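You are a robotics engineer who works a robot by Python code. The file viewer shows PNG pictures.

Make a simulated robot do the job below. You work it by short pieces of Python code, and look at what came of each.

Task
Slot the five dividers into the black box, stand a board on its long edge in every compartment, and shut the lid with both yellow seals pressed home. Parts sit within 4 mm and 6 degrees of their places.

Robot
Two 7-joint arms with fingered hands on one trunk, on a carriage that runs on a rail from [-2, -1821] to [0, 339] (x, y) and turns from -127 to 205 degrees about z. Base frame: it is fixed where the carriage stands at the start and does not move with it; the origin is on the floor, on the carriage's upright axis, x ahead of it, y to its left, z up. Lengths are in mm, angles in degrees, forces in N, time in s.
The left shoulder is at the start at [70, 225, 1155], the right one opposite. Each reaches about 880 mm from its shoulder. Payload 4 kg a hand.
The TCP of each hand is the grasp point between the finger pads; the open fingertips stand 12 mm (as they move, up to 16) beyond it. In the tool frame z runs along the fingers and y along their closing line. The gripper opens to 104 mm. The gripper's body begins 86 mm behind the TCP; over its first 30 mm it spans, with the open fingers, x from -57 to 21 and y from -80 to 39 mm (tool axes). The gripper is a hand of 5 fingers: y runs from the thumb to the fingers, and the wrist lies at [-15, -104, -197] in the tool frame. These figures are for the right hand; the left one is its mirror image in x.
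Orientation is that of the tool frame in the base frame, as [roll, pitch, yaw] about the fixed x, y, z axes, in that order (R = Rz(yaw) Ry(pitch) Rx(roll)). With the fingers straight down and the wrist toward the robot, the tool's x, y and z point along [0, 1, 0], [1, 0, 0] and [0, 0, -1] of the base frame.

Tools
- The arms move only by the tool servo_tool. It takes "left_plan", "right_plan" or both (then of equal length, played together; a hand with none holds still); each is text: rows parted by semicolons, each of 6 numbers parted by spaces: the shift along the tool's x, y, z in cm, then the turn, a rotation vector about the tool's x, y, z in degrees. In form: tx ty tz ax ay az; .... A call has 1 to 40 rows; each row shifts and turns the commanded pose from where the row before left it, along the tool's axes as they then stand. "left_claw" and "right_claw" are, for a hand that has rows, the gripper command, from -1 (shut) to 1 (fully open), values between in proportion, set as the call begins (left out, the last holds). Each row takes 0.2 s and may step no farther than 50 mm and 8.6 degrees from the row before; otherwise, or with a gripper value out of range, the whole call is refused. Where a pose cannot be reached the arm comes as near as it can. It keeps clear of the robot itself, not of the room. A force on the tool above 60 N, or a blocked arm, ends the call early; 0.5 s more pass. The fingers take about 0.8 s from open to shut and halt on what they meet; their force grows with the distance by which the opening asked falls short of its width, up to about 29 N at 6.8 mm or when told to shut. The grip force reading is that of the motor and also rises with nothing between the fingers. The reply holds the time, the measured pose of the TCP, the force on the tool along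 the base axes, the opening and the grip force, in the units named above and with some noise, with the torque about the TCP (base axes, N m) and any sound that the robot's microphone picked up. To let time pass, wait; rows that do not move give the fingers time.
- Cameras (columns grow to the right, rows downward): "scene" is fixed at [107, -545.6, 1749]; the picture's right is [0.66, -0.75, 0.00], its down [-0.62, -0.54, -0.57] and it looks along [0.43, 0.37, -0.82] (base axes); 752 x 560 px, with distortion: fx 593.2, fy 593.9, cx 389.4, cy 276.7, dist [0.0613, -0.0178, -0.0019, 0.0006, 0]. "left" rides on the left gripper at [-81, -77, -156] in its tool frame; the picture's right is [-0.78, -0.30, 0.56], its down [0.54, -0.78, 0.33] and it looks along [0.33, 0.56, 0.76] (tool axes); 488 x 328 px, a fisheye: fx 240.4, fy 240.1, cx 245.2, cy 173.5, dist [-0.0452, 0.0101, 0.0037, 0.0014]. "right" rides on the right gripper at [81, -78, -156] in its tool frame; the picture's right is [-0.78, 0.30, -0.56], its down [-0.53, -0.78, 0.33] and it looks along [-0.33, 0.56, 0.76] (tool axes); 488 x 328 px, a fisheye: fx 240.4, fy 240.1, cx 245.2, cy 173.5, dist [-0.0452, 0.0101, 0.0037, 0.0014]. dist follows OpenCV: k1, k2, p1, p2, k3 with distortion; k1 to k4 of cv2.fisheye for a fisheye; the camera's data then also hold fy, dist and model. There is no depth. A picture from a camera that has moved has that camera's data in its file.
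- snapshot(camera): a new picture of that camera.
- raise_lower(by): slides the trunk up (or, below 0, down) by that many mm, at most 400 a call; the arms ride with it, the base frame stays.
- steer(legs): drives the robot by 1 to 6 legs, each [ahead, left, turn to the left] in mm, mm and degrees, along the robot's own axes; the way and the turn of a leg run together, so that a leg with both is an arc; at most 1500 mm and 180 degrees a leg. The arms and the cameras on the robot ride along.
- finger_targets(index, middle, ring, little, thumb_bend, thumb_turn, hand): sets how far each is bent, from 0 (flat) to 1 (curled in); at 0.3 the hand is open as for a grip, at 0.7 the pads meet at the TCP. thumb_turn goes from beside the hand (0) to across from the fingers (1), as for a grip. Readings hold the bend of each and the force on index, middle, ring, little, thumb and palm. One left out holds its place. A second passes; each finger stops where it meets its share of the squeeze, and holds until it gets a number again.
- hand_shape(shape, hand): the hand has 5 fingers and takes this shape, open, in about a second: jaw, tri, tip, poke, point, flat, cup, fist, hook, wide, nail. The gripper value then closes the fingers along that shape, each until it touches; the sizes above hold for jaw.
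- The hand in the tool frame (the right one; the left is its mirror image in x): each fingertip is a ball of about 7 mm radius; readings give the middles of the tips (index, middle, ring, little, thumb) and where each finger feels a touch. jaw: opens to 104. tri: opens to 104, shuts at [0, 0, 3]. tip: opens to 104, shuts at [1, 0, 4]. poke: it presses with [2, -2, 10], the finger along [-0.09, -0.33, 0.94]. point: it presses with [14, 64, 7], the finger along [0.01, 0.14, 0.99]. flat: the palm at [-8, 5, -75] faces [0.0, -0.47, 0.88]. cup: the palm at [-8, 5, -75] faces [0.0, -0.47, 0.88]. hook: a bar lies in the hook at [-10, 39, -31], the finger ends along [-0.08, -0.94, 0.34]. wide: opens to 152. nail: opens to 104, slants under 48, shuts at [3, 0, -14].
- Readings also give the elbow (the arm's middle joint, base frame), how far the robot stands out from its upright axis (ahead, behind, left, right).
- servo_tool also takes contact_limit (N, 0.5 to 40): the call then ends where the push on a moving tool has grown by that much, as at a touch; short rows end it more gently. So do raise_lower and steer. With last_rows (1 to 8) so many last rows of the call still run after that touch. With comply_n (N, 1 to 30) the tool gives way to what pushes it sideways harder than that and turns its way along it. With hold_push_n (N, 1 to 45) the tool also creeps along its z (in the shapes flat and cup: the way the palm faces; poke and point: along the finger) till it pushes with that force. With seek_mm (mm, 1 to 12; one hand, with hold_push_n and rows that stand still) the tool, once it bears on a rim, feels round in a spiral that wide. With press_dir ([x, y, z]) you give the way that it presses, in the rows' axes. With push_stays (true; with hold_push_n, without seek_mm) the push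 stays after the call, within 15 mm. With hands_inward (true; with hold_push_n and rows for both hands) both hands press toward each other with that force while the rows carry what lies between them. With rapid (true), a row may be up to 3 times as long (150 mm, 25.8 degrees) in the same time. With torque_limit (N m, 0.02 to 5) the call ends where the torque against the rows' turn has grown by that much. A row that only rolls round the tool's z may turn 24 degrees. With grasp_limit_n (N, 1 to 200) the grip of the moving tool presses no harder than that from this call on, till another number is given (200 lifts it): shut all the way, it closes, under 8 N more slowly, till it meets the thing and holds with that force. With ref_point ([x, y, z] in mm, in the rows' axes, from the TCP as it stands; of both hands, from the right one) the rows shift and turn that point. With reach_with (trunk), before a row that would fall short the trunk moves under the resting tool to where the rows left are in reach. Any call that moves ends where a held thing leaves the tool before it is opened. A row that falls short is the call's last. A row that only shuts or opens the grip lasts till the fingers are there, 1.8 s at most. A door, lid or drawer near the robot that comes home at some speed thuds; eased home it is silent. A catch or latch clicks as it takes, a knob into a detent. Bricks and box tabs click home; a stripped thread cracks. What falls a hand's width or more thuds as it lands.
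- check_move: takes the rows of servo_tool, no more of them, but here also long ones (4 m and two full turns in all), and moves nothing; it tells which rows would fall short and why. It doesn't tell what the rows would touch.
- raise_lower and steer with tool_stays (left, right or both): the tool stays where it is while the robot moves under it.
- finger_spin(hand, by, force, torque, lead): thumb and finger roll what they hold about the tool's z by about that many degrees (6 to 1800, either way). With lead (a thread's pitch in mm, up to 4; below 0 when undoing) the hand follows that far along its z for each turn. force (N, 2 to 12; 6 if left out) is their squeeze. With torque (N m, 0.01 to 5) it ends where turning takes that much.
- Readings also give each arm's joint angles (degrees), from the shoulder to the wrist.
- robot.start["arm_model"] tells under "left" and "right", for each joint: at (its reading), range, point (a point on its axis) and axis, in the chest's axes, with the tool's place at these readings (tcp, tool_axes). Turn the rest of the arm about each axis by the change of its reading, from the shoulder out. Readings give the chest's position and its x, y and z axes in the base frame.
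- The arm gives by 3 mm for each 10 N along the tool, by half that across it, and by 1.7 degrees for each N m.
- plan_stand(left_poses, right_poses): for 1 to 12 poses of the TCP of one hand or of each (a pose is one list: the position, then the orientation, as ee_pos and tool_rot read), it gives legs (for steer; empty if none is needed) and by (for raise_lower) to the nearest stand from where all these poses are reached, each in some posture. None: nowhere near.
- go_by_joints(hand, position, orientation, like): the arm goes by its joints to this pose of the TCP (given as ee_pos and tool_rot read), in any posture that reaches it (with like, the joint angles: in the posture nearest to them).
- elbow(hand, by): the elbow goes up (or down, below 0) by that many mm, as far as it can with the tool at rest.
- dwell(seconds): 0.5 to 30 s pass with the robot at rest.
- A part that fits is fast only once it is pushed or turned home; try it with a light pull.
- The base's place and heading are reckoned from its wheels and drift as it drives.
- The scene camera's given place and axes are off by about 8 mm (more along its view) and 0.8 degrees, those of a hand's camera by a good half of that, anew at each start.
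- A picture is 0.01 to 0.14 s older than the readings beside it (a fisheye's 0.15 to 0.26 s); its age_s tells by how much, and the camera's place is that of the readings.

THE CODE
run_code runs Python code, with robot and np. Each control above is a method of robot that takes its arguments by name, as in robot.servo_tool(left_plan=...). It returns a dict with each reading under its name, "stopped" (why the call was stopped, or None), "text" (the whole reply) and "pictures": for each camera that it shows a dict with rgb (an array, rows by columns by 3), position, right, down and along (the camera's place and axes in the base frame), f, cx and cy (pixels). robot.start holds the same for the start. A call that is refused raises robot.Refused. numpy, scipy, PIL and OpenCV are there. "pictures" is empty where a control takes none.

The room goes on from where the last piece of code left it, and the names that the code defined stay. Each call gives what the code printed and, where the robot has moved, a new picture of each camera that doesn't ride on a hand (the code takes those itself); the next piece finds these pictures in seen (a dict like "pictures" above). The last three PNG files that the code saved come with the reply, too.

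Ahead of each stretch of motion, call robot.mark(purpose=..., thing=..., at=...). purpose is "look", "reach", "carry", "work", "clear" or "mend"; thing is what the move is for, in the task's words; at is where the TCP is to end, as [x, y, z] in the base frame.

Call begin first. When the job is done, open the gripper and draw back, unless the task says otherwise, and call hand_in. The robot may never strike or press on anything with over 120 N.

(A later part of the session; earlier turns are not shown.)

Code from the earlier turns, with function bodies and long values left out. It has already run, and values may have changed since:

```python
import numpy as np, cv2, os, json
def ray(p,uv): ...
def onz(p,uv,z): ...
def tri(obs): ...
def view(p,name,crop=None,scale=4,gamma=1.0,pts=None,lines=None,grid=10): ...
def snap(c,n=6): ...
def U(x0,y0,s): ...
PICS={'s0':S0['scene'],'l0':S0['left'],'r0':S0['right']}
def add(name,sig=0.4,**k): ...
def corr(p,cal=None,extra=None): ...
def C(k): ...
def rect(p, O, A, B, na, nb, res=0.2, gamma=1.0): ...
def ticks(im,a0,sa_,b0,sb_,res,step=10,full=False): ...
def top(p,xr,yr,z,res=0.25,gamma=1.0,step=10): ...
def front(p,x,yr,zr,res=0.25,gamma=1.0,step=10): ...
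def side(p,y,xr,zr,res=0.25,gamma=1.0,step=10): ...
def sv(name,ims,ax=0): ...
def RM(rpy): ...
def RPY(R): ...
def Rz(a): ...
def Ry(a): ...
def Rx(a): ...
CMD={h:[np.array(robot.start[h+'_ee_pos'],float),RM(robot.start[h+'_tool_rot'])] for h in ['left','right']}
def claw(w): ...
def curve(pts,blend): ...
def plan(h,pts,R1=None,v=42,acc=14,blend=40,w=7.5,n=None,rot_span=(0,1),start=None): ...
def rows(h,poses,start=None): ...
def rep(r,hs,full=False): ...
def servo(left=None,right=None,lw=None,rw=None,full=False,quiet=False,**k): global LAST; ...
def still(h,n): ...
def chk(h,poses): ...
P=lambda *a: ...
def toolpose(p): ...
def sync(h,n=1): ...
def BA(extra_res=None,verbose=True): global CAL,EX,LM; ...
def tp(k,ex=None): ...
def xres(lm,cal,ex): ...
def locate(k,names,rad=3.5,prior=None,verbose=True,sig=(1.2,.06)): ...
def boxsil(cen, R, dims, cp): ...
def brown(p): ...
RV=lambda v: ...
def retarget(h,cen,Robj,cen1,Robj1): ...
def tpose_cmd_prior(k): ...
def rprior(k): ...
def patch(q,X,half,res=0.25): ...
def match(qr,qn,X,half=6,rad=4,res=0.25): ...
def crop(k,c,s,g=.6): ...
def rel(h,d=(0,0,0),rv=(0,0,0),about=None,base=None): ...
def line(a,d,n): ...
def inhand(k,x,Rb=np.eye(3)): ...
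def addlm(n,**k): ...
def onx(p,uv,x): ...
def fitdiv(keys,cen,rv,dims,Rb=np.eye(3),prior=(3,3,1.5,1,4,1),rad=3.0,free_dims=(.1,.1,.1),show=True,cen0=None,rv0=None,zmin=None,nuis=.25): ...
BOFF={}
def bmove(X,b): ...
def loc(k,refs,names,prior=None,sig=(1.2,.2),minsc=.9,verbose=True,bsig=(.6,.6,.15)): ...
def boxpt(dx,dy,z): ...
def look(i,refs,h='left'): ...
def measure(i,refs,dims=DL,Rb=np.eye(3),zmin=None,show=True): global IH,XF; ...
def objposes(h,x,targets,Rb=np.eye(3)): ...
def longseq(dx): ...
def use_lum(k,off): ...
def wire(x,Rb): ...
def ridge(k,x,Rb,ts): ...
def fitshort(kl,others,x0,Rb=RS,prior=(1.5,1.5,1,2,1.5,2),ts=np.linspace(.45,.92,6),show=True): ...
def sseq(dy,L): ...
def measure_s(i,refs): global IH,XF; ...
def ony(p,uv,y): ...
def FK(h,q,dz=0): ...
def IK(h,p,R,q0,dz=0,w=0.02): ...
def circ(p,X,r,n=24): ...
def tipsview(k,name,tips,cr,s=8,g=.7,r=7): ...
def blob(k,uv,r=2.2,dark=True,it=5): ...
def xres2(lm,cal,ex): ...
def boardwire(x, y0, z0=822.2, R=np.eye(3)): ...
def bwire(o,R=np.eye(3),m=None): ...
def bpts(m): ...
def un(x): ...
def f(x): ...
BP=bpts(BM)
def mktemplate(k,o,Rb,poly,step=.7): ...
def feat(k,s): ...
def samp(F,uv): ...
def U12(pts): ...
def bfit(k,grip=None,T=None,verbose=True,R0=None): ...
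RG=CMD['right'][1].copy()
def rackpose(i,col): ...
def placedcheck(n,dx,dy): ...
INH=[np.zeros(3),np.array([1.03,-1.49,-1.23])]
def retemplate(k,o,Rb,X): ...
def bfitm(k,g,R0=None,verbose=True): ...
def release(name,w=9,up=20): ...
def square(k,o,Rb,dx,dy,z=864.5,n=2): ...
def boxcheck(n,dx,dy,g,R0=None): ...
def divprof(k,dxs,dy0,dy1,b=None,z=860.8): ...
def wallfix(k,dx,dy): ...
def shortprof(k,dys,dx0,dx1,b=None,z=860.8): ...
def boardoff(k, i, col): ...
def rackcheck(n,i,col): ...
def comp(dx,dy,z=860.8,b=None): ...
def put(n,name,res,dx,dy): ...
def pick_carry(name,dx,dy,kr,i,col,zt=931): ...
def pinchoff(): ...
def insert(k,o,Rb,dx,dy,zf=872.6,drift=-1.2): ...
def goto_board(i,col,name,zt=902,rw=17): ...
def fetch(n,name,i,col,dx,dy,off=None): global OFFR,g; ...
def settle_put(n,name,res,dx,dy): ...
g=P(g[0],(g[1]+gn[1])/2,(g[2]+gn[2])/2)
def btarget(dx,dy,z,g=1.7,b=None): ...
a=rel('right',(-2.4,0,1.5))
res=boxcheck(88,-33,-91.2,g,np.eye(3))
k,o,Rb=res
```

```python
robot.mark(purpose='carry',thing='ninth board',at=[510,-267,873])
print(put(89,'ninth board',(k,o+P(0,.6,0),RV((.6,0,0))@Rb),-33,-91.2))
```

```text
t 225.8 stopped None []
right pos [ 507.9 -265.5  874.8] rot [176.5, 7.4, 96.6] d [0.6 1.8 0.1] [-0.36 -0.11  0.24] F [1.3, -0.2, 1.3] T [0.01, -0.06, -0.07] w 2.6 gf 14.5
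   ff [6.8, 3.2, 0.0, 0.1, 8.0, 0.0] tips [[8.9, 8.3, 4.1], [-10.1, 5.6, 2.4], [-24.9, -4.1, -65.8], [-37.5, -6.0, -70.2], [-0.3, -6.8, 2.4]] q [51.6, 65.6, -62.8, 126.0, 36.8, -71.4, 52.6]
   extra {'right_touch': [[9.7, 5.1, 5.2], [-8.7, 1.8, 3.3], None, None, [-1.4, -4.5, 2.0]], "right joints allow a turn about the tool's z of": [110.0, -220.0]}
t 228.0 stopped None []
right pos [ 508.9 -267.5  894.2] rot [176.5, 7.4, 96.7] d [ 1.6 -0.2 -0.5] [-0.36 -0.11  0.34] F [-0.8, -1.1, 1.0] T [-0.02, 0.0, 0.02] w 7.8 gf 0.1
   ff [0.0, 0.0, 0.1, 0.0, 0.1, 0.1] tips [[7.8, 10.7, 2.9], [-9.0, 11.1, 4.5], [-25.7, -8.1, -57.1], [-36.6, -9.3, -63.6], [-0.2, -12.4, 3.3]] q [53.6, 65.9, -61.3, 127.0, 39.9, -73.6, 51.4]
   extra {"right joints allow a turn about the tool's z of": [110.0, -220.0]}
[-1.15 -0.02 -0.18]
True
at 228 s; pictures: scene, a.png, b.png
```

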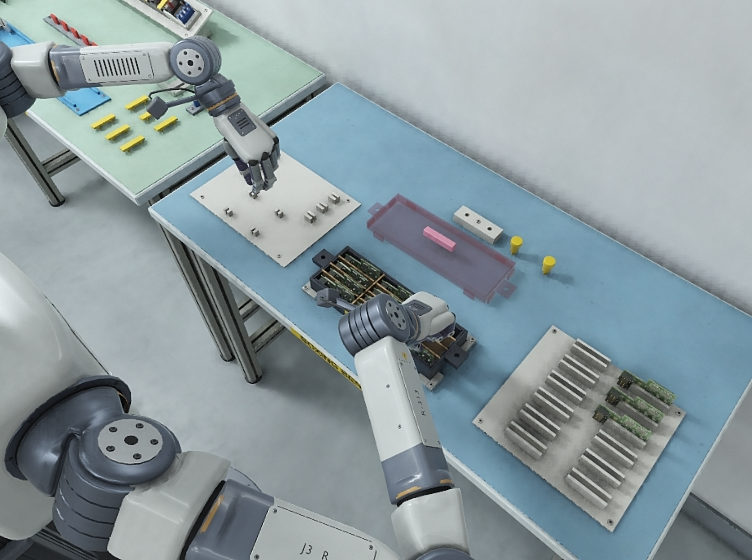

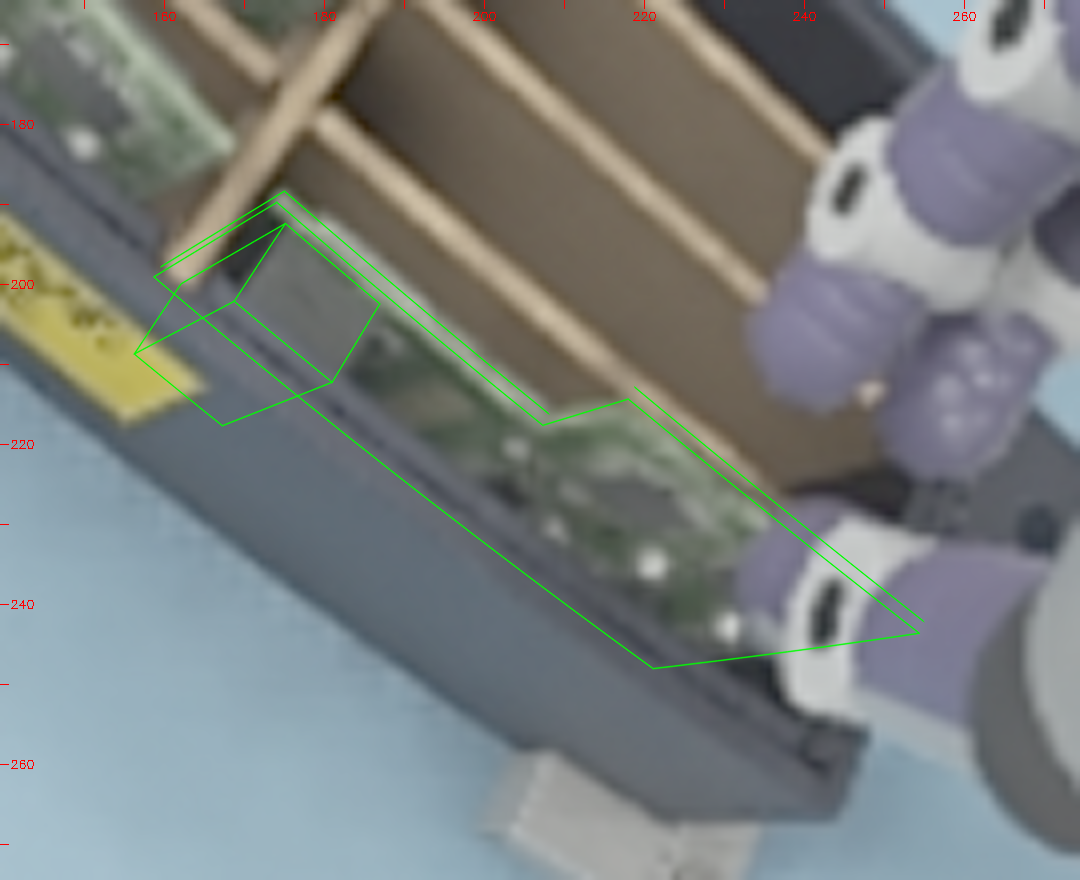

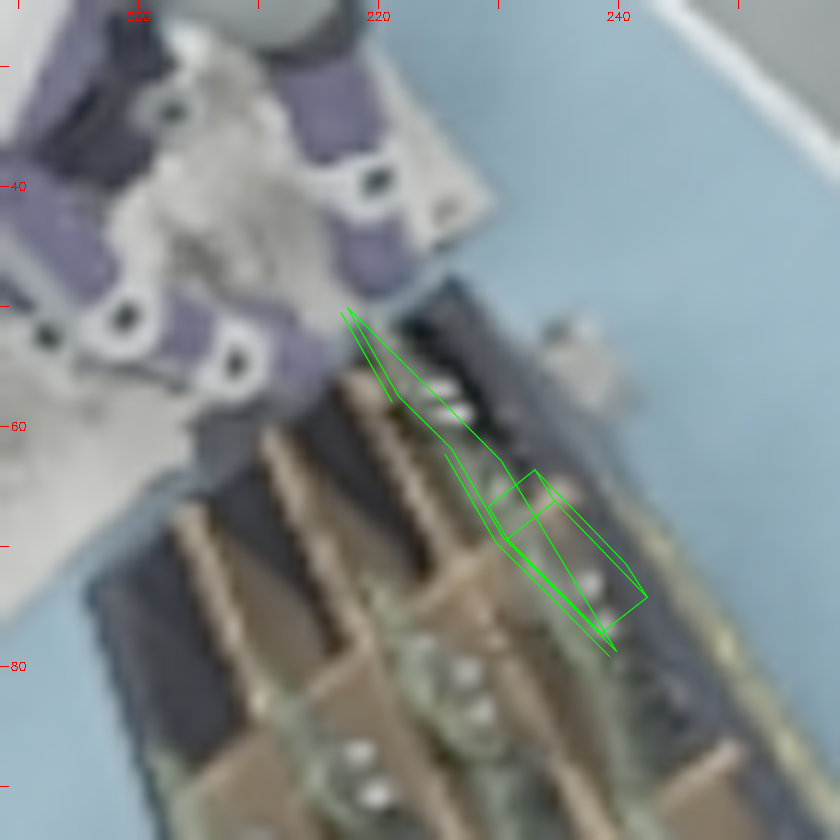

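```python
GAP=2.4
INH[:]=[np.array([-.5,0,2.3])]
BB=np.array([-.9,-.3,-.1]); OFFB=P(1.4,-.2,-1.3)
BREF=['r47','r66','r67','r70','r82','r83','r44','r45','r0']
# reach test for the farthest board, nothing moves
p0=CMD['right'][0]; g5=rackpose(5,1)
chk('right',plan('right',[P(p0[0],p0[1],902),P(g5[0],g5[1]+60,902),P(g5[0],g5[1],902),g5],RG,v=46,acc=12,blend=22))
res=fetch(90,'tenth board',3,1,-11,-91.2,off=P(2.2,-.4,-1.0))
if res: k=res[0]; print(divprof(k,(-22,0,22),-69,-51),shortprof(k,(-45.5,),3,19),shortprof(k,(-45.5,),25,40))
```

```text
every row is in reach
right fingertips at the last pose, as now bent (base frame): [[718.0, -588.0, 869.0], [719.0, -605.0, 868.0], [698.0, -623.0, 927.0], [697.0, -634.0, 934.0], [696.0, -598.0, 867.0]]
t 231.2 stopped None []
right pos [ 625.8 -598.5  872.2] rot [176.0, 0.8, 95.2] d [ 2.2 -1.   0.9] [-0.27  0.11  0.12] F [0.1, 0.4, 0.4] T [0.02, -0.01, -0.03] w 14.7 gf 0.0
   ff [0.1, 0.0, 0.0, 0.0, 0.1, 0.1] tips [[8.0, 15.9, 4.0], [-9.3, 15.0, 4.6], [-24.5, -6.9, -54.8], [-36.0, -8.2, -62.4], [-0.7, -15.9, 2.7]] q [56.5, 66.6, -52.9, 57.5, 91.2, -49.2, -24.4]
   extra {'left_mean force': [-0.08, 0.01, 0.05], 'right_mean force': [-0.05, 0.26, 0.03], "right joints allow a turn about the tool's z of": [130.0, -30.0]}
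r90 [ 0.09 -0.17  0.46 -0.03 -0.01 -0.04] [0.96 0.86 0.99] box [ 0.2  -1.   -0.03] [0.6  0.6  0.15] n 2 {}
  true tcp [ 625.93 -599.01  871.64] vs cmd [ 2.28 -1.53  0.35] [-0.25  0.01  0.15]
  board offset [-0.5  -0.75  0.  ] 0.93  to grasp [-0.58  0.38 -1.35]
t 235.2 stopped None []
right pos [ 533.9 -270.4  917.4] rot [175.8, 0.2, 92.6] d [ 0.1 -0.7  0.2] [-0.09 -0.11  0.01] F [-0.3, -0.8, -1.6] T [-0.01, 0.04, 0.02] w 0.3 gf 15.0
   ff [7.2, 6.5, 0.1, 0.0, 20.0, 0.0] tips [[8.9, 8.5, 4.1], [-9.7, 6.6, 3.9], [-25.5, -3.8, -65.9], [-37.7, -5.1, -69.9], [-0.2, -5.8, 3.3]] q [56.7, 65.7, -59.6, 121.8, 46.5, -70.2, 53.1]
   extra {'left_mean force': [0.25, 0.47, -0.16], 'right_mean force': [0.5, 0.04, -0.62], 'right_touch': [[8.5, 4.0, 2.4], [-9.9, 2.1, 3.0], None, None, [-0.3, -2.2, 3.2]], "right joints allow a turn about the tool's z of": [120.0, -210.0]}
r91 [0.71 0.08 0.44 0.11 0.04 0.06] [0.32 0.5  0.31] box [-0.53 -0.22  0.06] [0.23 0.2  0.07] n 12 {'earRc2': [0.3, -1.0]}
  true tcp [ 535.57 -269.13  916.39] vs cmd [ 1.8   0.54 -0.81] [0.01 0.02 0.11]
r91 board [ 538.17 -210.81  869.54] [ 1.5   1.32 -4.08] spread [0.8 0.4 0.9] [0.1 0.2 0.4]
  to target [-5.19 -1.43  0.  ]
[(np.float64(-23.8), np.float64(-20.5)), (np.float64(-3.0), np.float64(0.6)), (np.float64(22.1), np.float64(25.5))] [(-47.0, -43.9)] [(-47.1, -44.0)]
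at 235 s; pictures: scene, a.png, b.png
```

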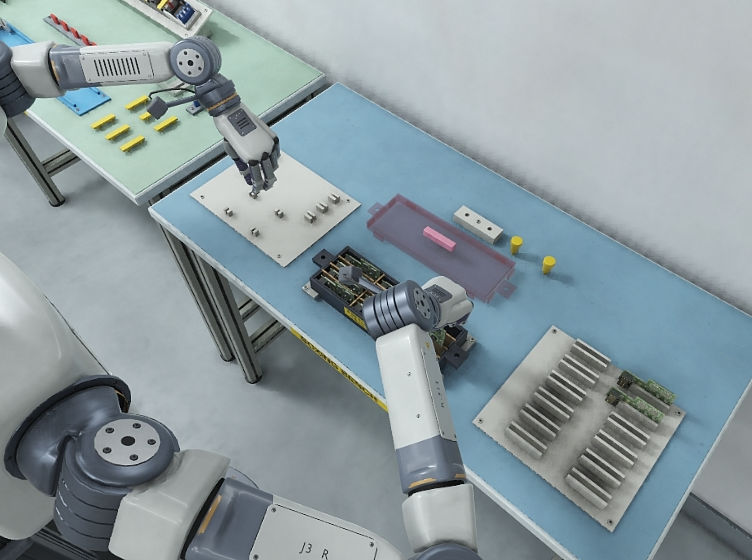

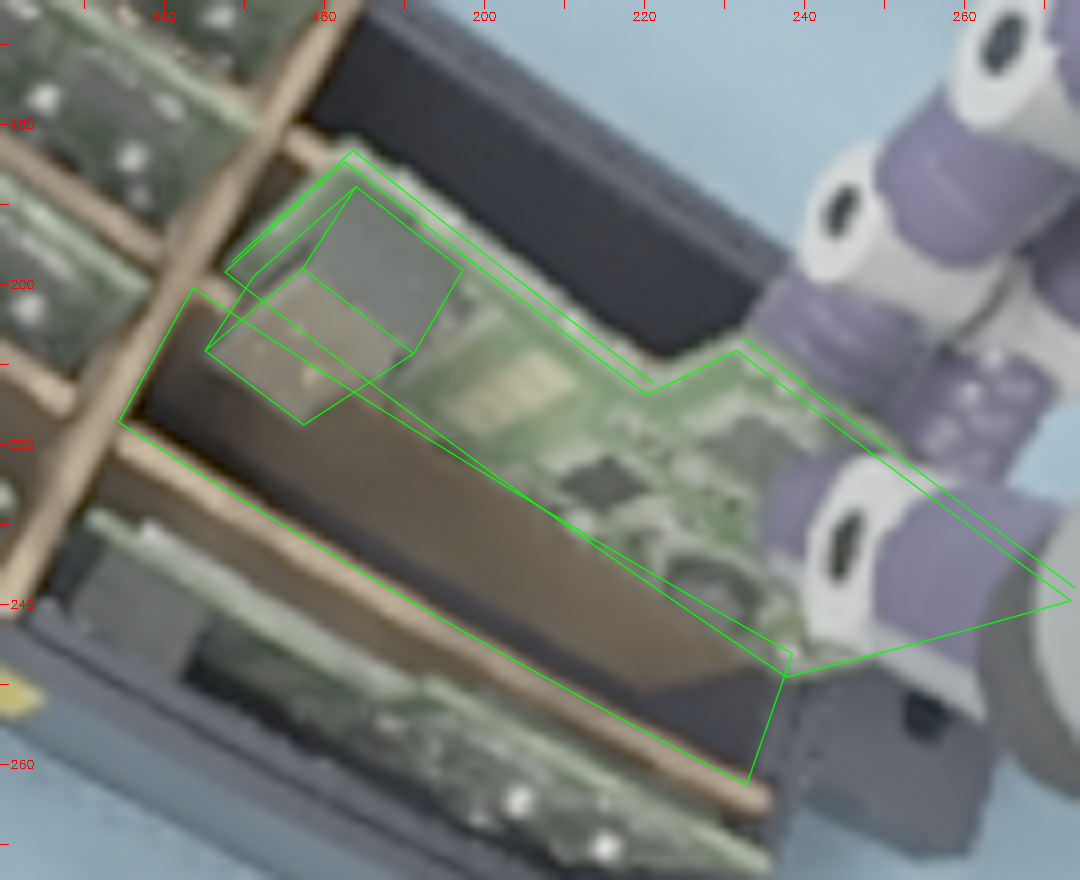

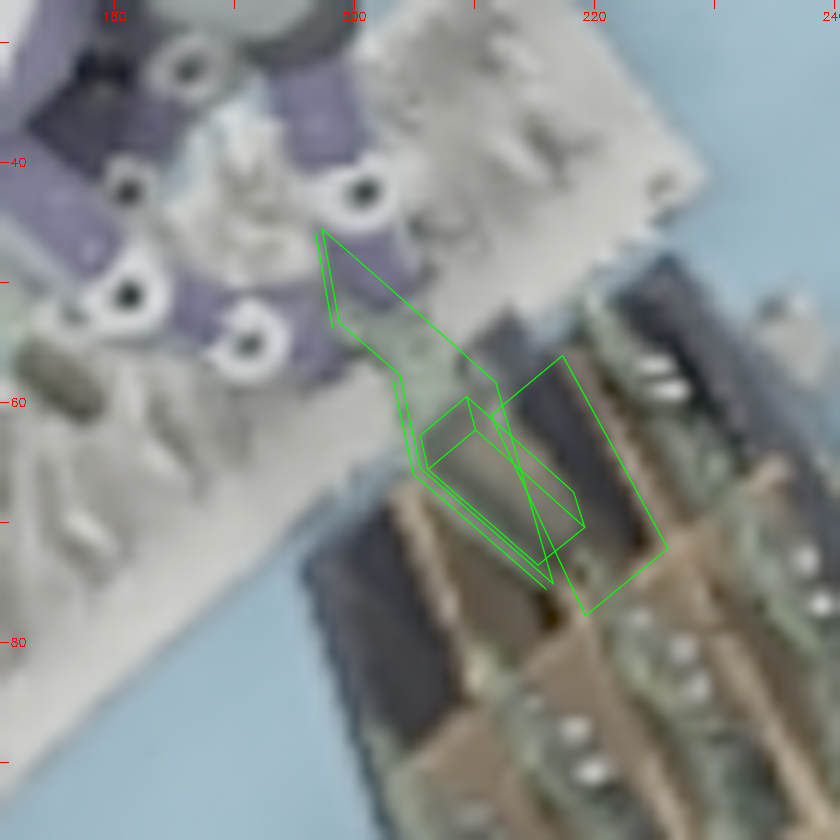

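```python
def sq(n,res,dx,dy,z=863.5):
    R1=square(*res,dx,dy,z=z,n=2); res=boxcheck(n,dx,dy,g,R1); k,o,Rb=res
    print('wall',wallfix(k,dx,dy),shortprof(k,(dy+45.7,),-19,-3))
    view(C(k),'b.png',crop=(145,178,205,228),scale=16,gamma=.6,lines=bwire(o,Rb)+[comp(dx,dy,b=BOFF[k])])
    return res
res=sq(92,res,-11,-91.2)
```

```text
t 236.0 stopped None []
right pos [ 532.8 -269.2  912.3] rot [174.3, 1.8, 96.7] d [ 1.4  0.7 -0.4] [-0.05 -0.02 -0.12] F [-0.2, 0.2, -0.4] T [-0.01, 0.03, -0.03] w 0.2 gf 10.5
   ff [5.1, 4.7, 0.0, 0.0, 15.9, 0.1] tips [[8.9, 8.5, 4.1], [-8.4, 7.1, 4.2], [-25.5, -3.8, -65.9], [-37.7, -5.1, -69.9], [-0.2, -5.8, 3.3]] q [55.4, 67.3, -60.0, 122.9, 45.1, -66.3, 50.0]
   extra {'left_mean force': [0.28, -0.16, -0.08], 'right_mean force': [-0.07, 0.06, -0.12], 'right_touch': [[7.9, 3.7, 3.4], [-9.0, 1.9, 4.4], None, None, [-1.3, -3.0, 2.8]], "right joints allow a turn about the tool's z of": [120.0, -210.0]}
r92 [ 0.57 -0.06  0.01  0.05 -0.02 -0.04] [0.3  0.58 0.37] box [-0.88 -0.16 -0.08] [0.21 0.22 0.07] n 12 {'labR': [0.6, 0.0], 'earRc2': [0.4, -1.0]}
  true tcp [ 532.68 -270.01  911.95] vs cmd [ 1.25 -0.07 -0.7 ] [-0.03 -0.1  -0.16]
r92 board [ 532.84 -212.71  864.24] [ 0.7  -1.27  0.06] spread [1.1 0.5 1.1] [0.  0.4 0.5]
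  to target [-0.33  0.55  0.  ]
  wall offset 0.45
wall 0.4499999999999993 [(-46.9, -43.8)]
at 236 s; pictures: scene, a.png, b.png
```

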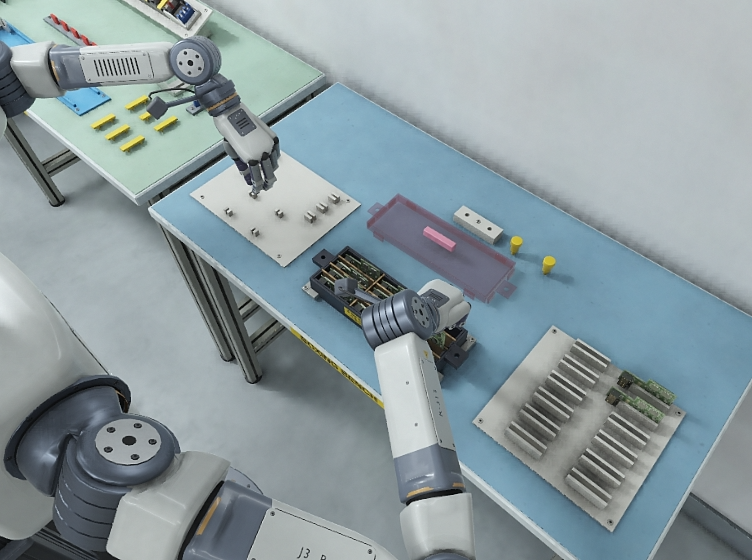

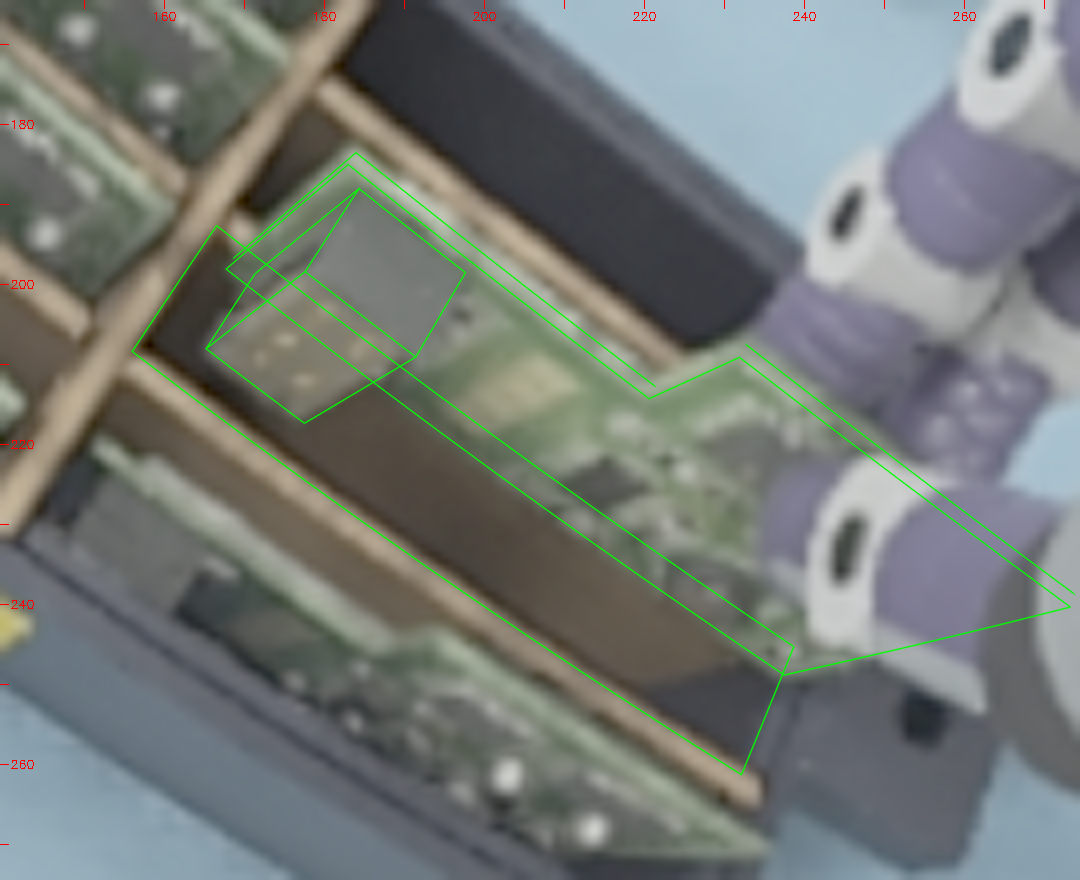

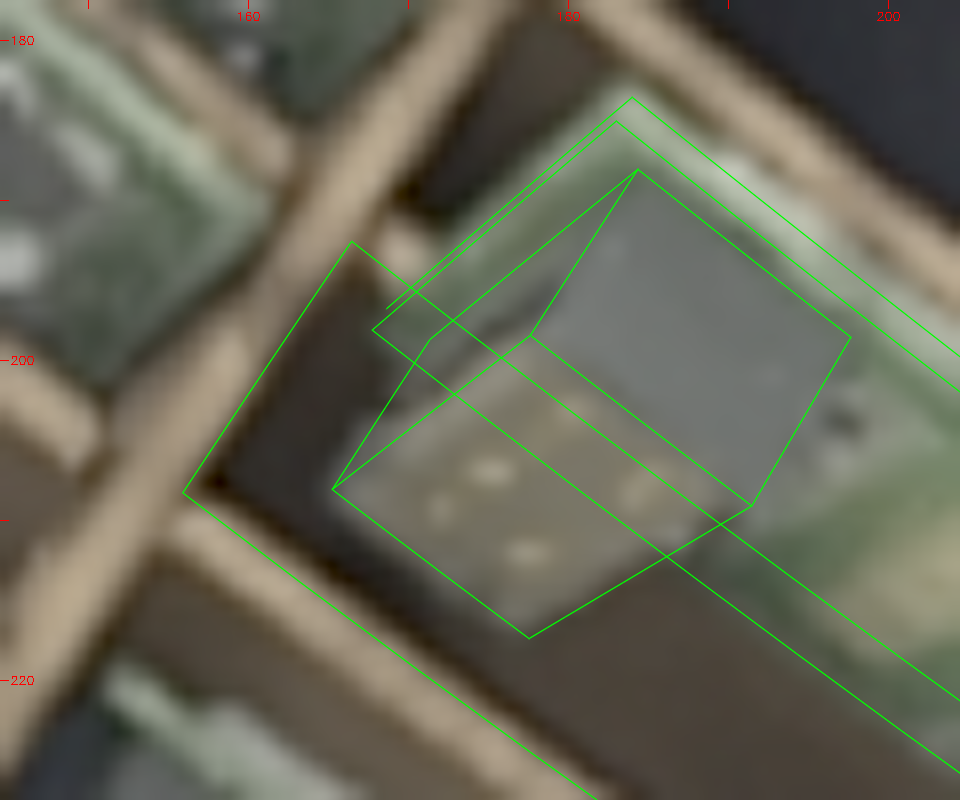

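```python
ok=put(93,'tenth board',res,-11,-91.2); print(ok)
```

```text
wall offset 0.45
t 238.4 stopped None []
right pos [ 533.7 -269.5  873.5] rot [175.2, 2.5, 96.7] d [ 2.6 -0.7 -0.2] [-0.14 -0.08 -0.12] F [-0.6, -0.6, 1.3] T [-0.02, 0.01, 0.04] w 0.2 gf 10.3
   ff [5.2, 5.6, 0.1, 0.1, 16.2, 0.1] tips [[8.9, 8.5, 4.1], [-8.4, 7.1, 4.2], [-25.5, -3.8, -65.9], [-37.7, -5.1, -69.9], [-0.2, -6.3, 3.2]] q [51.5, 65.6, -62.0, 120.7, 40.2, -63.9, 51.0]
   extra {'right_touch': [[7.8, 4.0, 2.8], [-7.7, 1.7, 4.9], None, None, [-0.6, -3.2, 2.9]], "right joints allow a turn about the tool's z of": [120.0, -210.0]}
t 240.8 stopped None []
right pos [ 532.7 -268.1  893.8] rot [175.2, 2.5, 96.8] d [1.6 0.7 0.1] [-0.14 -0.08 -0.02] F [0.2, 0.9, -0.8] T [-0.02, 0.0, -0.02] w 9.7 gf 0.1
   ff [0.1, 0.0, 0.0, 0.0, 0.1, 0.0] tips [[9.3, 11.2, 4.0], [-7.4, 12.6, 3.7], [-25.2, -6.5, -57.0], [-36.2, -8.0, -63.2], [-0.6, -12.3, 3.4]] q [53.4, 66.1, -60.7, 121.8, 42.9, -66.1, 50.1]
   extra {"right joints allow a turn about the tool's z of": [120.0, -210.0]}
[-0.81 -0.1  -0.13]
True
at 241 s; pictures: scene, a.png, b.png
```

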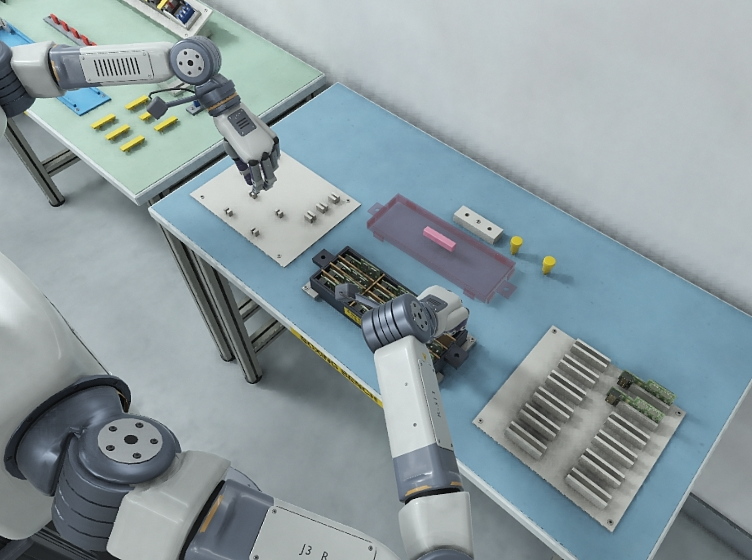

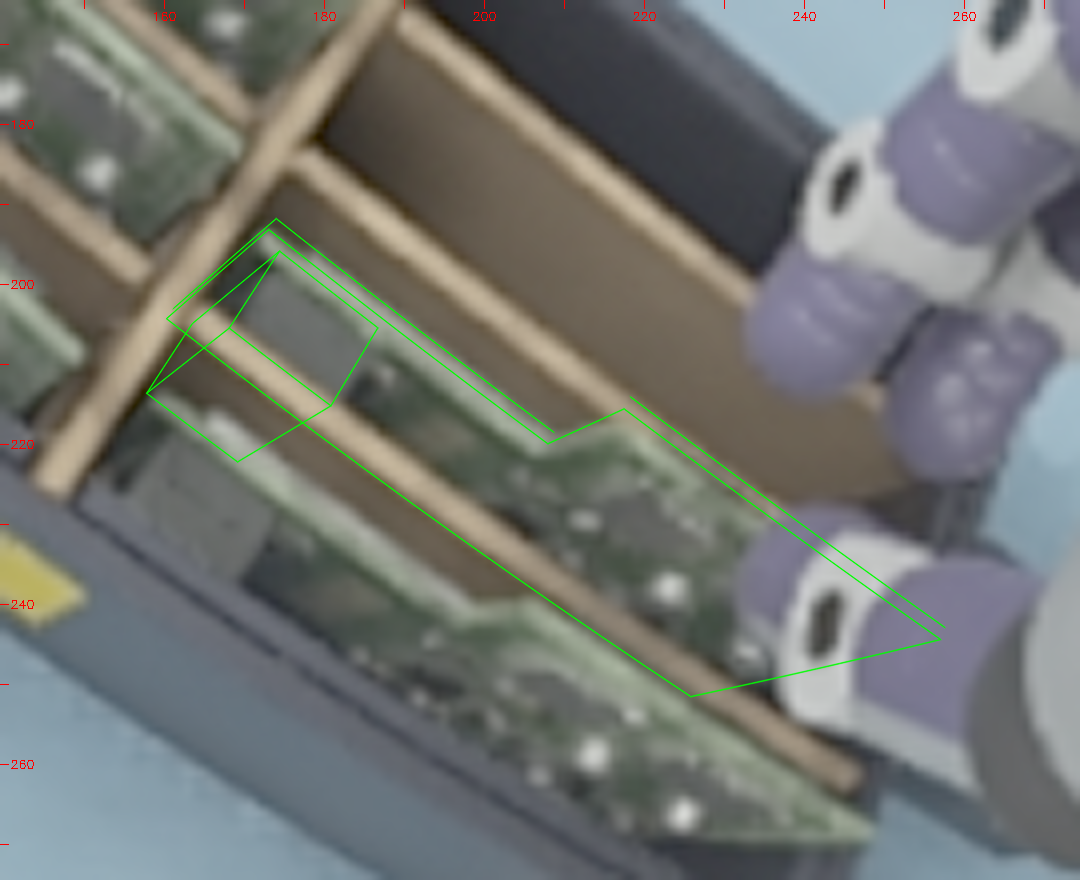

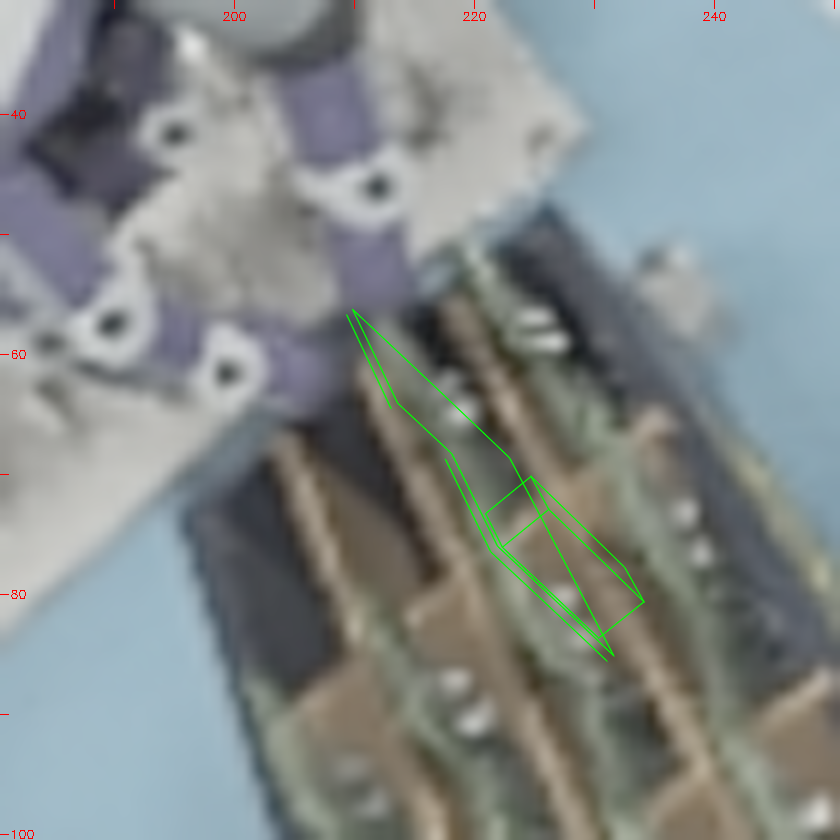

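```python
INH[:]=[np.array([-.3,0,1.8])]
OFFB=P(1.6,0,-.6)
BREF=['r66','r67','r70','r82','r83','r91','r92','r44','r45','r0']
res=fetch(94,'eleventh board',4,1,11,-91.2,off=P(2.4,-.8,0))
if res: k=res[0]; print(divprof(k,(-22,0,22),-69,-51),shortprof(k,(-45.5,),-19,-3),shortprof(k,(-45.5,),25,40))
```

```text
t 243.9 stopped None []
right pos [ 666.9 -597.1  870.2] rot [175.8, 0.6, 95.3] d [ 3.5 -0.1 -0.1] [-0.06 -0.07  0.22] F [-0.9, 0.3, -0.9] T [0.04, -0.01, 0.02] w 17.1 gf 0.0
   ff [0.1, 0.1, 0.1, 0.1, 0.1, 0.0] tips [[8.4, 15.4, 3.4], [-8.0, 16.5, 5.0], [-25.2, -6.5, -57.0], [-37.2, -9.1, -61.6], [0.5, -15.8, 1.9]] q [63.3, 57.1, -53.5, 43.1, 89.7, -51.5, -30.8]
   extra {'left_mean force': [-0.27, -0.12, -0.14], 'right_mean force': [-0.23, 0.21, 0.61], "right joints allow a turn about the tool's z of": [110.0, -20.0]}
r94 [ 0.52 -0.58  1.48 -0.02 -0.07 -0.07] [0.89 0.84 1.01] box [ 0.2  -1.   -0.03] [0.6  0.6  0.15] n 2 {}
  true tcp [ 667.47 -597.26  869.27] vs cmd [ 4.03 -0.27 -1.02] [ 0.07 -0.01 -0.02]
  board offset [-0.25  0.    0.  ] 0.93  to grasp [-1.88 -0.53  1.02]
t 248.1 stopped None []
right pos [ 556.7 -269.   913.6] rot [176.1, 0.6, 93.3] d [ 1.1 -0.1 -0.5] [-0.3   0.16  0.21] F [0.1, -0.9, -0.7] T [-0.01, 0.02, -0.01] w 0.4 gf 10.4
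   ff [3.9, 5.3, 0.0, 0.0, 9.4, 0.0] tips [[8.8, 7.0, 2.9], [-8.9, 5.1, 4.4], [-24.8, -4.1, -66.4], [-36.1, -5.9, -69.6], [-1.6, -8.6, 3.0]] q [59.2, 63.1, -62.0, 117.1, 47.0, -68.7, 50.8]
   extra {'left_mean force': [-0.09, -0.42, -0.22], 'right_mean force': [-0.16, 0.51, 0.09], 'right_touch': [[8.8, 1.9, 3.8], [-8.6, 0.5, 4.6], None, None, [-0.8, -3.7, 3.0]], "right joints allow a turn about the tool's z of": [120.0, -210.0]}
r95 [ 0.19 -0.91  0.14  0.18  0.06 -0.12] [0.38 0.55 0.3 ] box [-0.23 -0.24  0.07] [0.25 0.23 0.06] n 10 {'bcFL': [-0.1, 1.1]}
  true tcp [ 557.6  -269.24  912.82] vs cmd [ 2.03 -0.29 -1.31] [0.   0.18 0.25]
r95 board [ 553.15 -212.06  868.1 ] [1.89 1.96 0.14] spread [0.2 0.1 0.2] [0.1 0.1 0. ]
  to target [ 2.14 -0.12  0.  ]
[(np.float64(-24.8), np.float64(-21.7)), (np.float64(-2.6), np.float64(0.5)), (np.float64(18.7), np.float64(22.3))] [(-47.2, -44.3)] [(-47.3, -44.3)]
at 248 s; pictures: scene, a.png, b.png
```

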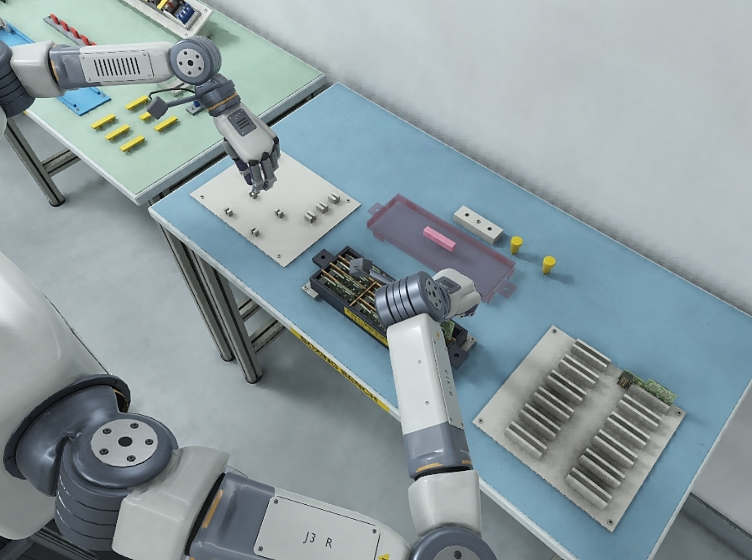

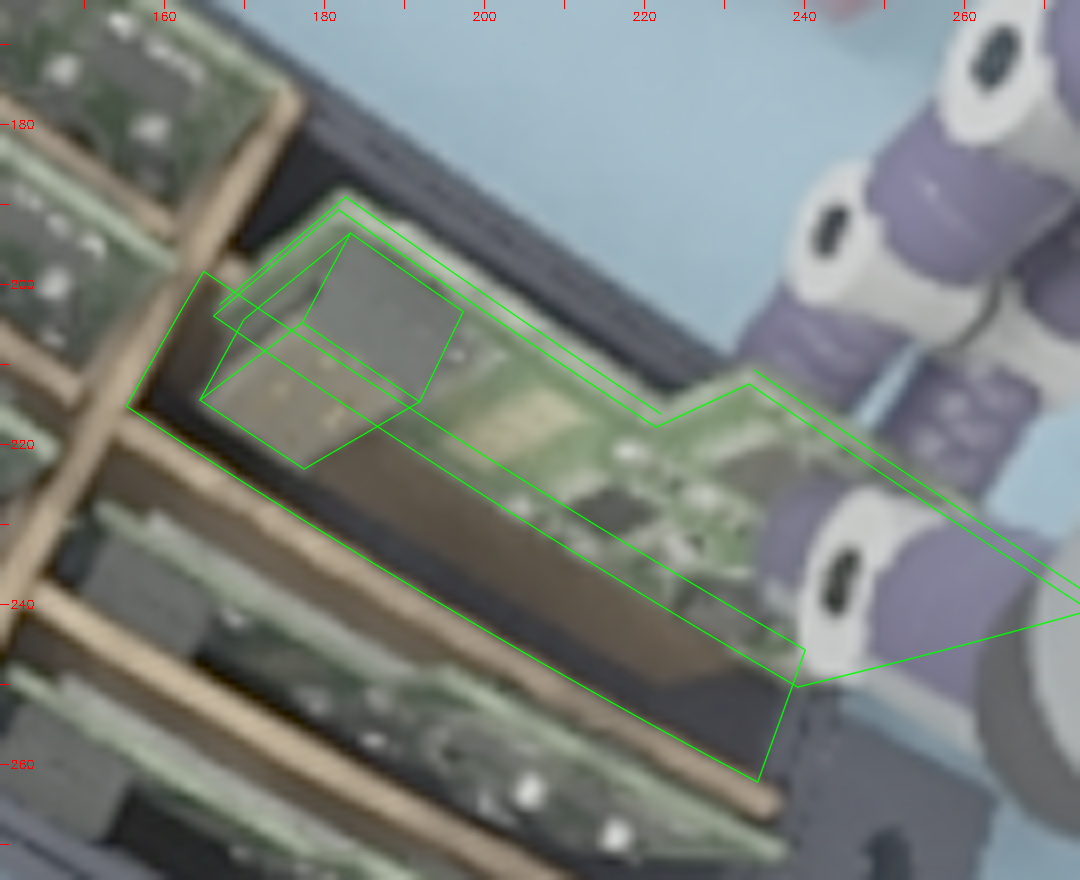

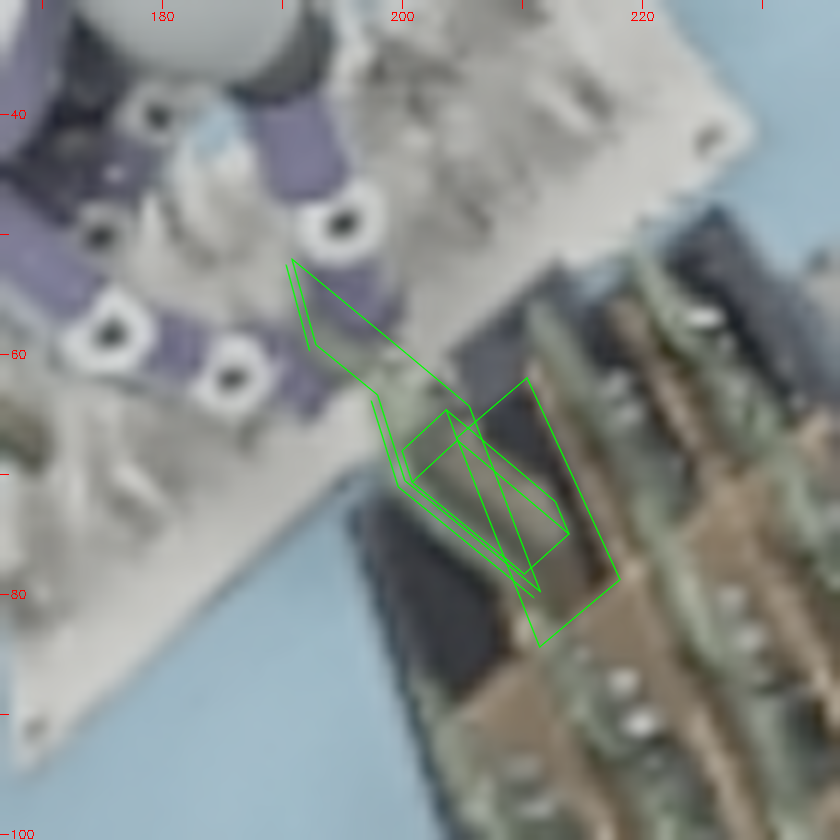

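```python
def square(k,o,Rb,dx,dy,z=864.5,n=2):
    o1,R1=btarget(dx,dy,z,GAP+wallfix(k,dx,dy),BOFF[k]); R1=RV((0,-.4,0))@R1
    t,R=tp(k); Q=R1@Rb.T; t1=o1+Q@(t-o)
    ps=plan('right',[CMD['right'][0]+t1-t],Q@CMD['right'][1],n=n)
    servo(right=ps+[ps[-1]]*2); return R1
res=sq(96,res,11,-91.2,z=864)
```

```text
wall offset -1.05
t 249.0 stopped None []
right pos [ 555.9 -267.6  912.2] rot [173.6, 2.5, 93.2] d [ 1.  -0.   0.2] [-0.18 -0.07  0.13] F [0.4, 0.1, -0.8] T [-0.01, 0.0, 0.01] w 0.4 gf 10.2
   ff [3.9, 5.4, 0.0, 0.0, 9.4, 0.0] tips [[8.8, 7.0, 2.9], [-8.9, 5.1, 4.4], [-24.8, -4.1, -66.4], [-36.1, -5.9, -69.6], [-1.6, -8.6, 3.0]] q [58.2, 63.2, -62.5, 119.0, 42.2, -68.9, 52.6]
   extra {'left_mean force': [0.16, -0.2, -0.02], 'right_mean force': [-0.3, 0.41, -0.15], 'right_touch': [[8.7, 1.4, 3.5], [-9.2, 1.7, 3.4], None, None, [-1.3, -2.8, 2.8]], "right joints allow a turn about the tool's z of": [120.0, -210.0]}
r96 [ 0.95 -0.55  2.23  0.2   0.1  -0.03] [0.38 0.46 0.3 ] box [-0.09 -0.16  0.1 ] [0.26 0.22 0.06] n 11 {'bFL': [0.1, 1.2]}
  true tcp [ 557.18 -267.94  911.45] vs cmd [ 2.32 -0.37 -0.58] [0.   0.17 0.17]
r96 board [ 554.5  -212.41  864.41] [-0.16 -0.26  0.27] spread [0.2 0.2 0.2] [0.  0.1 0.1]
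  to target [0.94 0.31 0.  ]
  wall offset -1.0
wall -1.0 [(-47.1, -44.0)]
at 249 s; pictures: scene, a.png, b.png
```

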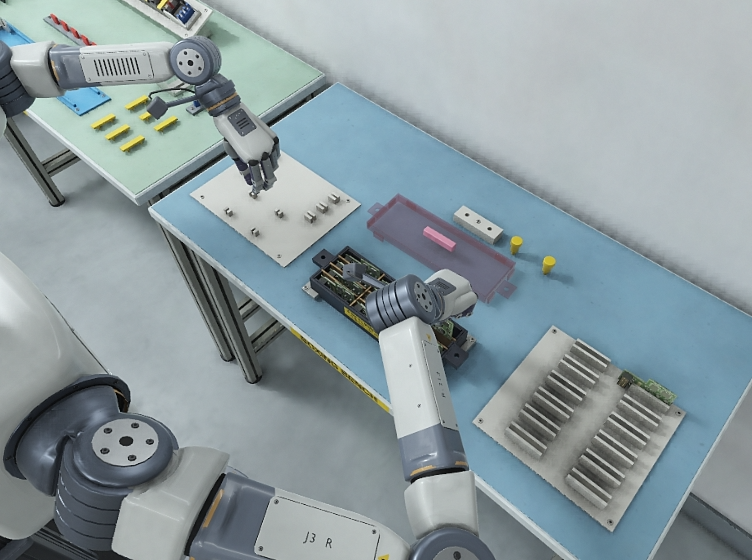

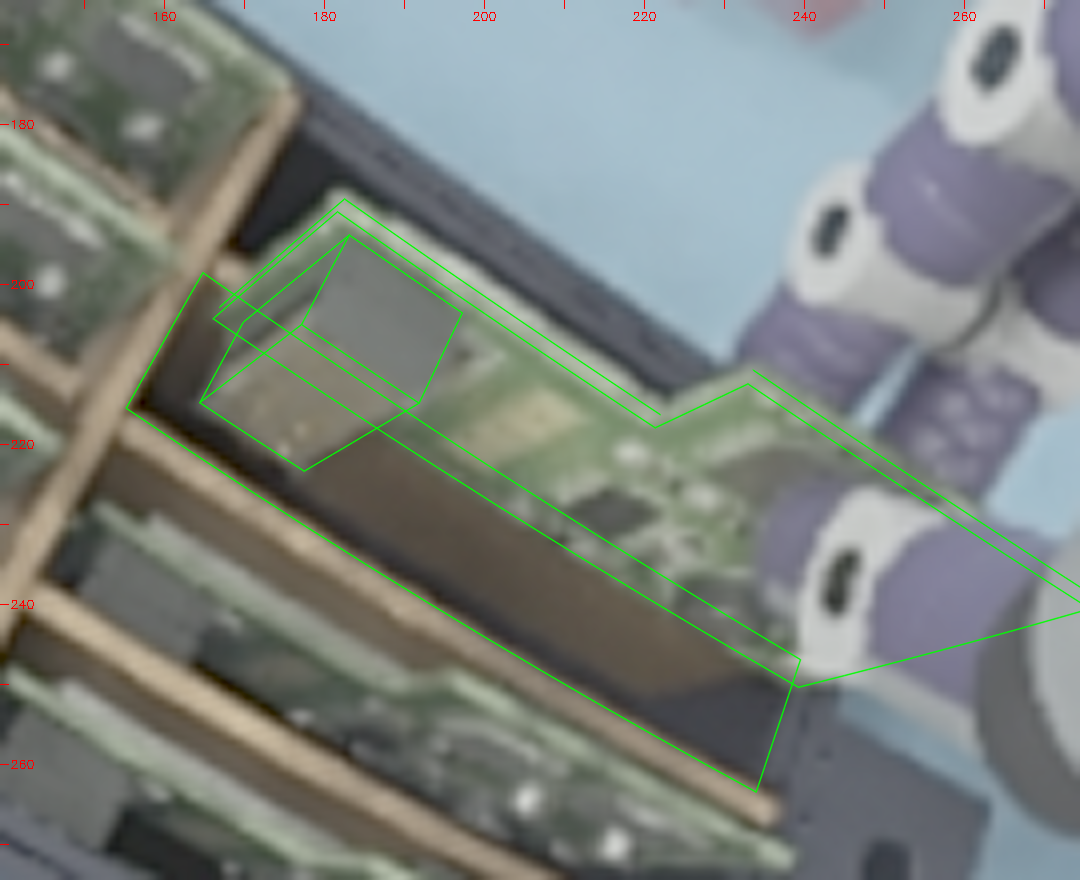

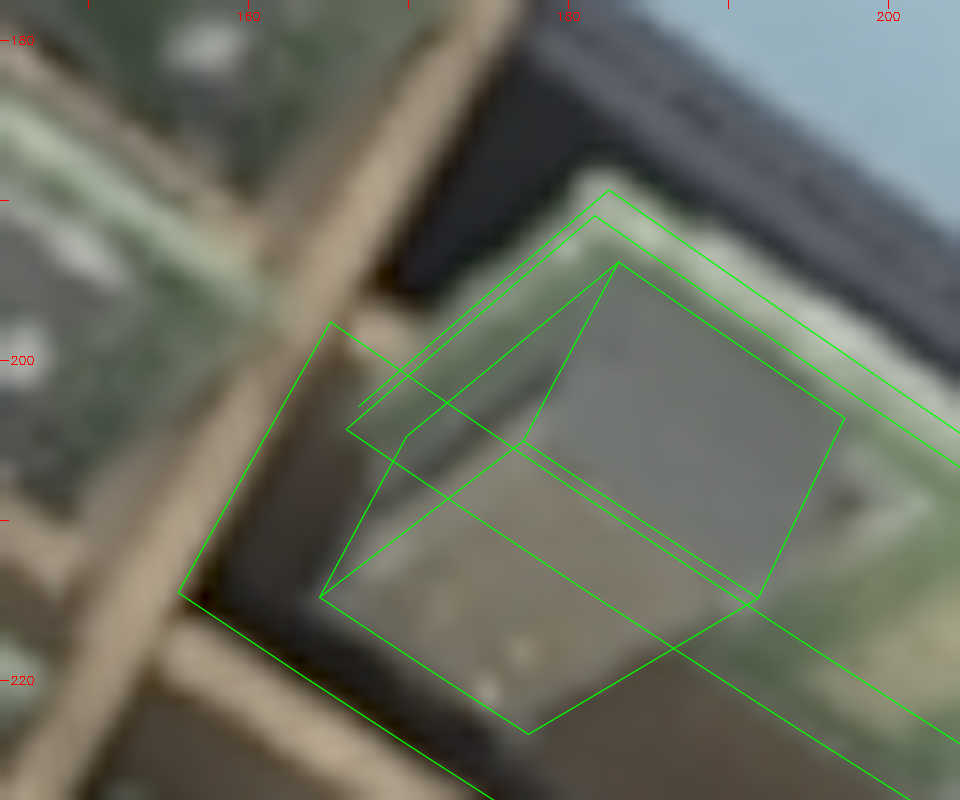

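```python
k,o,Rb=res
ok=put(97,'eleventh board',(k,o+P(.3,.3,0),Rb),11,-91.2); print(ok)
```

```text
wall offset -1.0
t 251.4 stopped None []
right pos [ 552.4 -267.4  872.8] rot [173.7, 2.5, 93.2] d [-0.7  0.3 -0.6] [-0.34  0.17  0.18] F [0.5, -0.6, -0.2] T [-0.01, 0.01, 0.0] w 0.4 gf 10.8
   ff [4.2, 5.1, 0.0, 0.0, 9.2, 0.0] tips [[8.8, 7.0, 2.9], [-8.9, 5.1, 4.4], [-24.8, -4.1, -66.4], [-36.1, -5.9, -69.6], [-1.6, -8.6, 3.0]] q [53.7, 62.7, -64.1, 117.9, 36.9, -65.2, 54.8]
   extra {'right_touch': [[8.9, 1.3, 3.3], [-7.5, 1.2, 4.6], None, None, [-1.4, -3.8, 3.1]], "right joints allow a turn about the tool's z of": [120.0, -210.0]}
t 253.7 stopped None []
right pos [ 552.9 -268.6  893.5] rot [173.6, 2.6, 93.3] d [-0.2 -0.9  0.1] [-0.44  0.06  0.28] F [-0.4, 0.1, 0.6] T [0.01, 0.02, 0.02] w 10.3 gf 0.1
   ff [0.0, 0.0, 0.1, 0.0, 0.1, 0.0] tips [[9.0, 11.4, 4.0], [-9.8, 11.9, 3.8], [-24.5, -6.3, -57.8], [-36.3, -8.3, -62.9], [-0.6, -12.8, 3.6]] q [55.5, 63.2, -62.8, 118.8, 39.6, -67.1, 53.6]
   extra {"right joints allow a turn about the tool's z of": [120.0, -210.0]}
[-0.59 -0.15 -0.01]
True
at 254 s; pictures: scene, a.png, b.png
```

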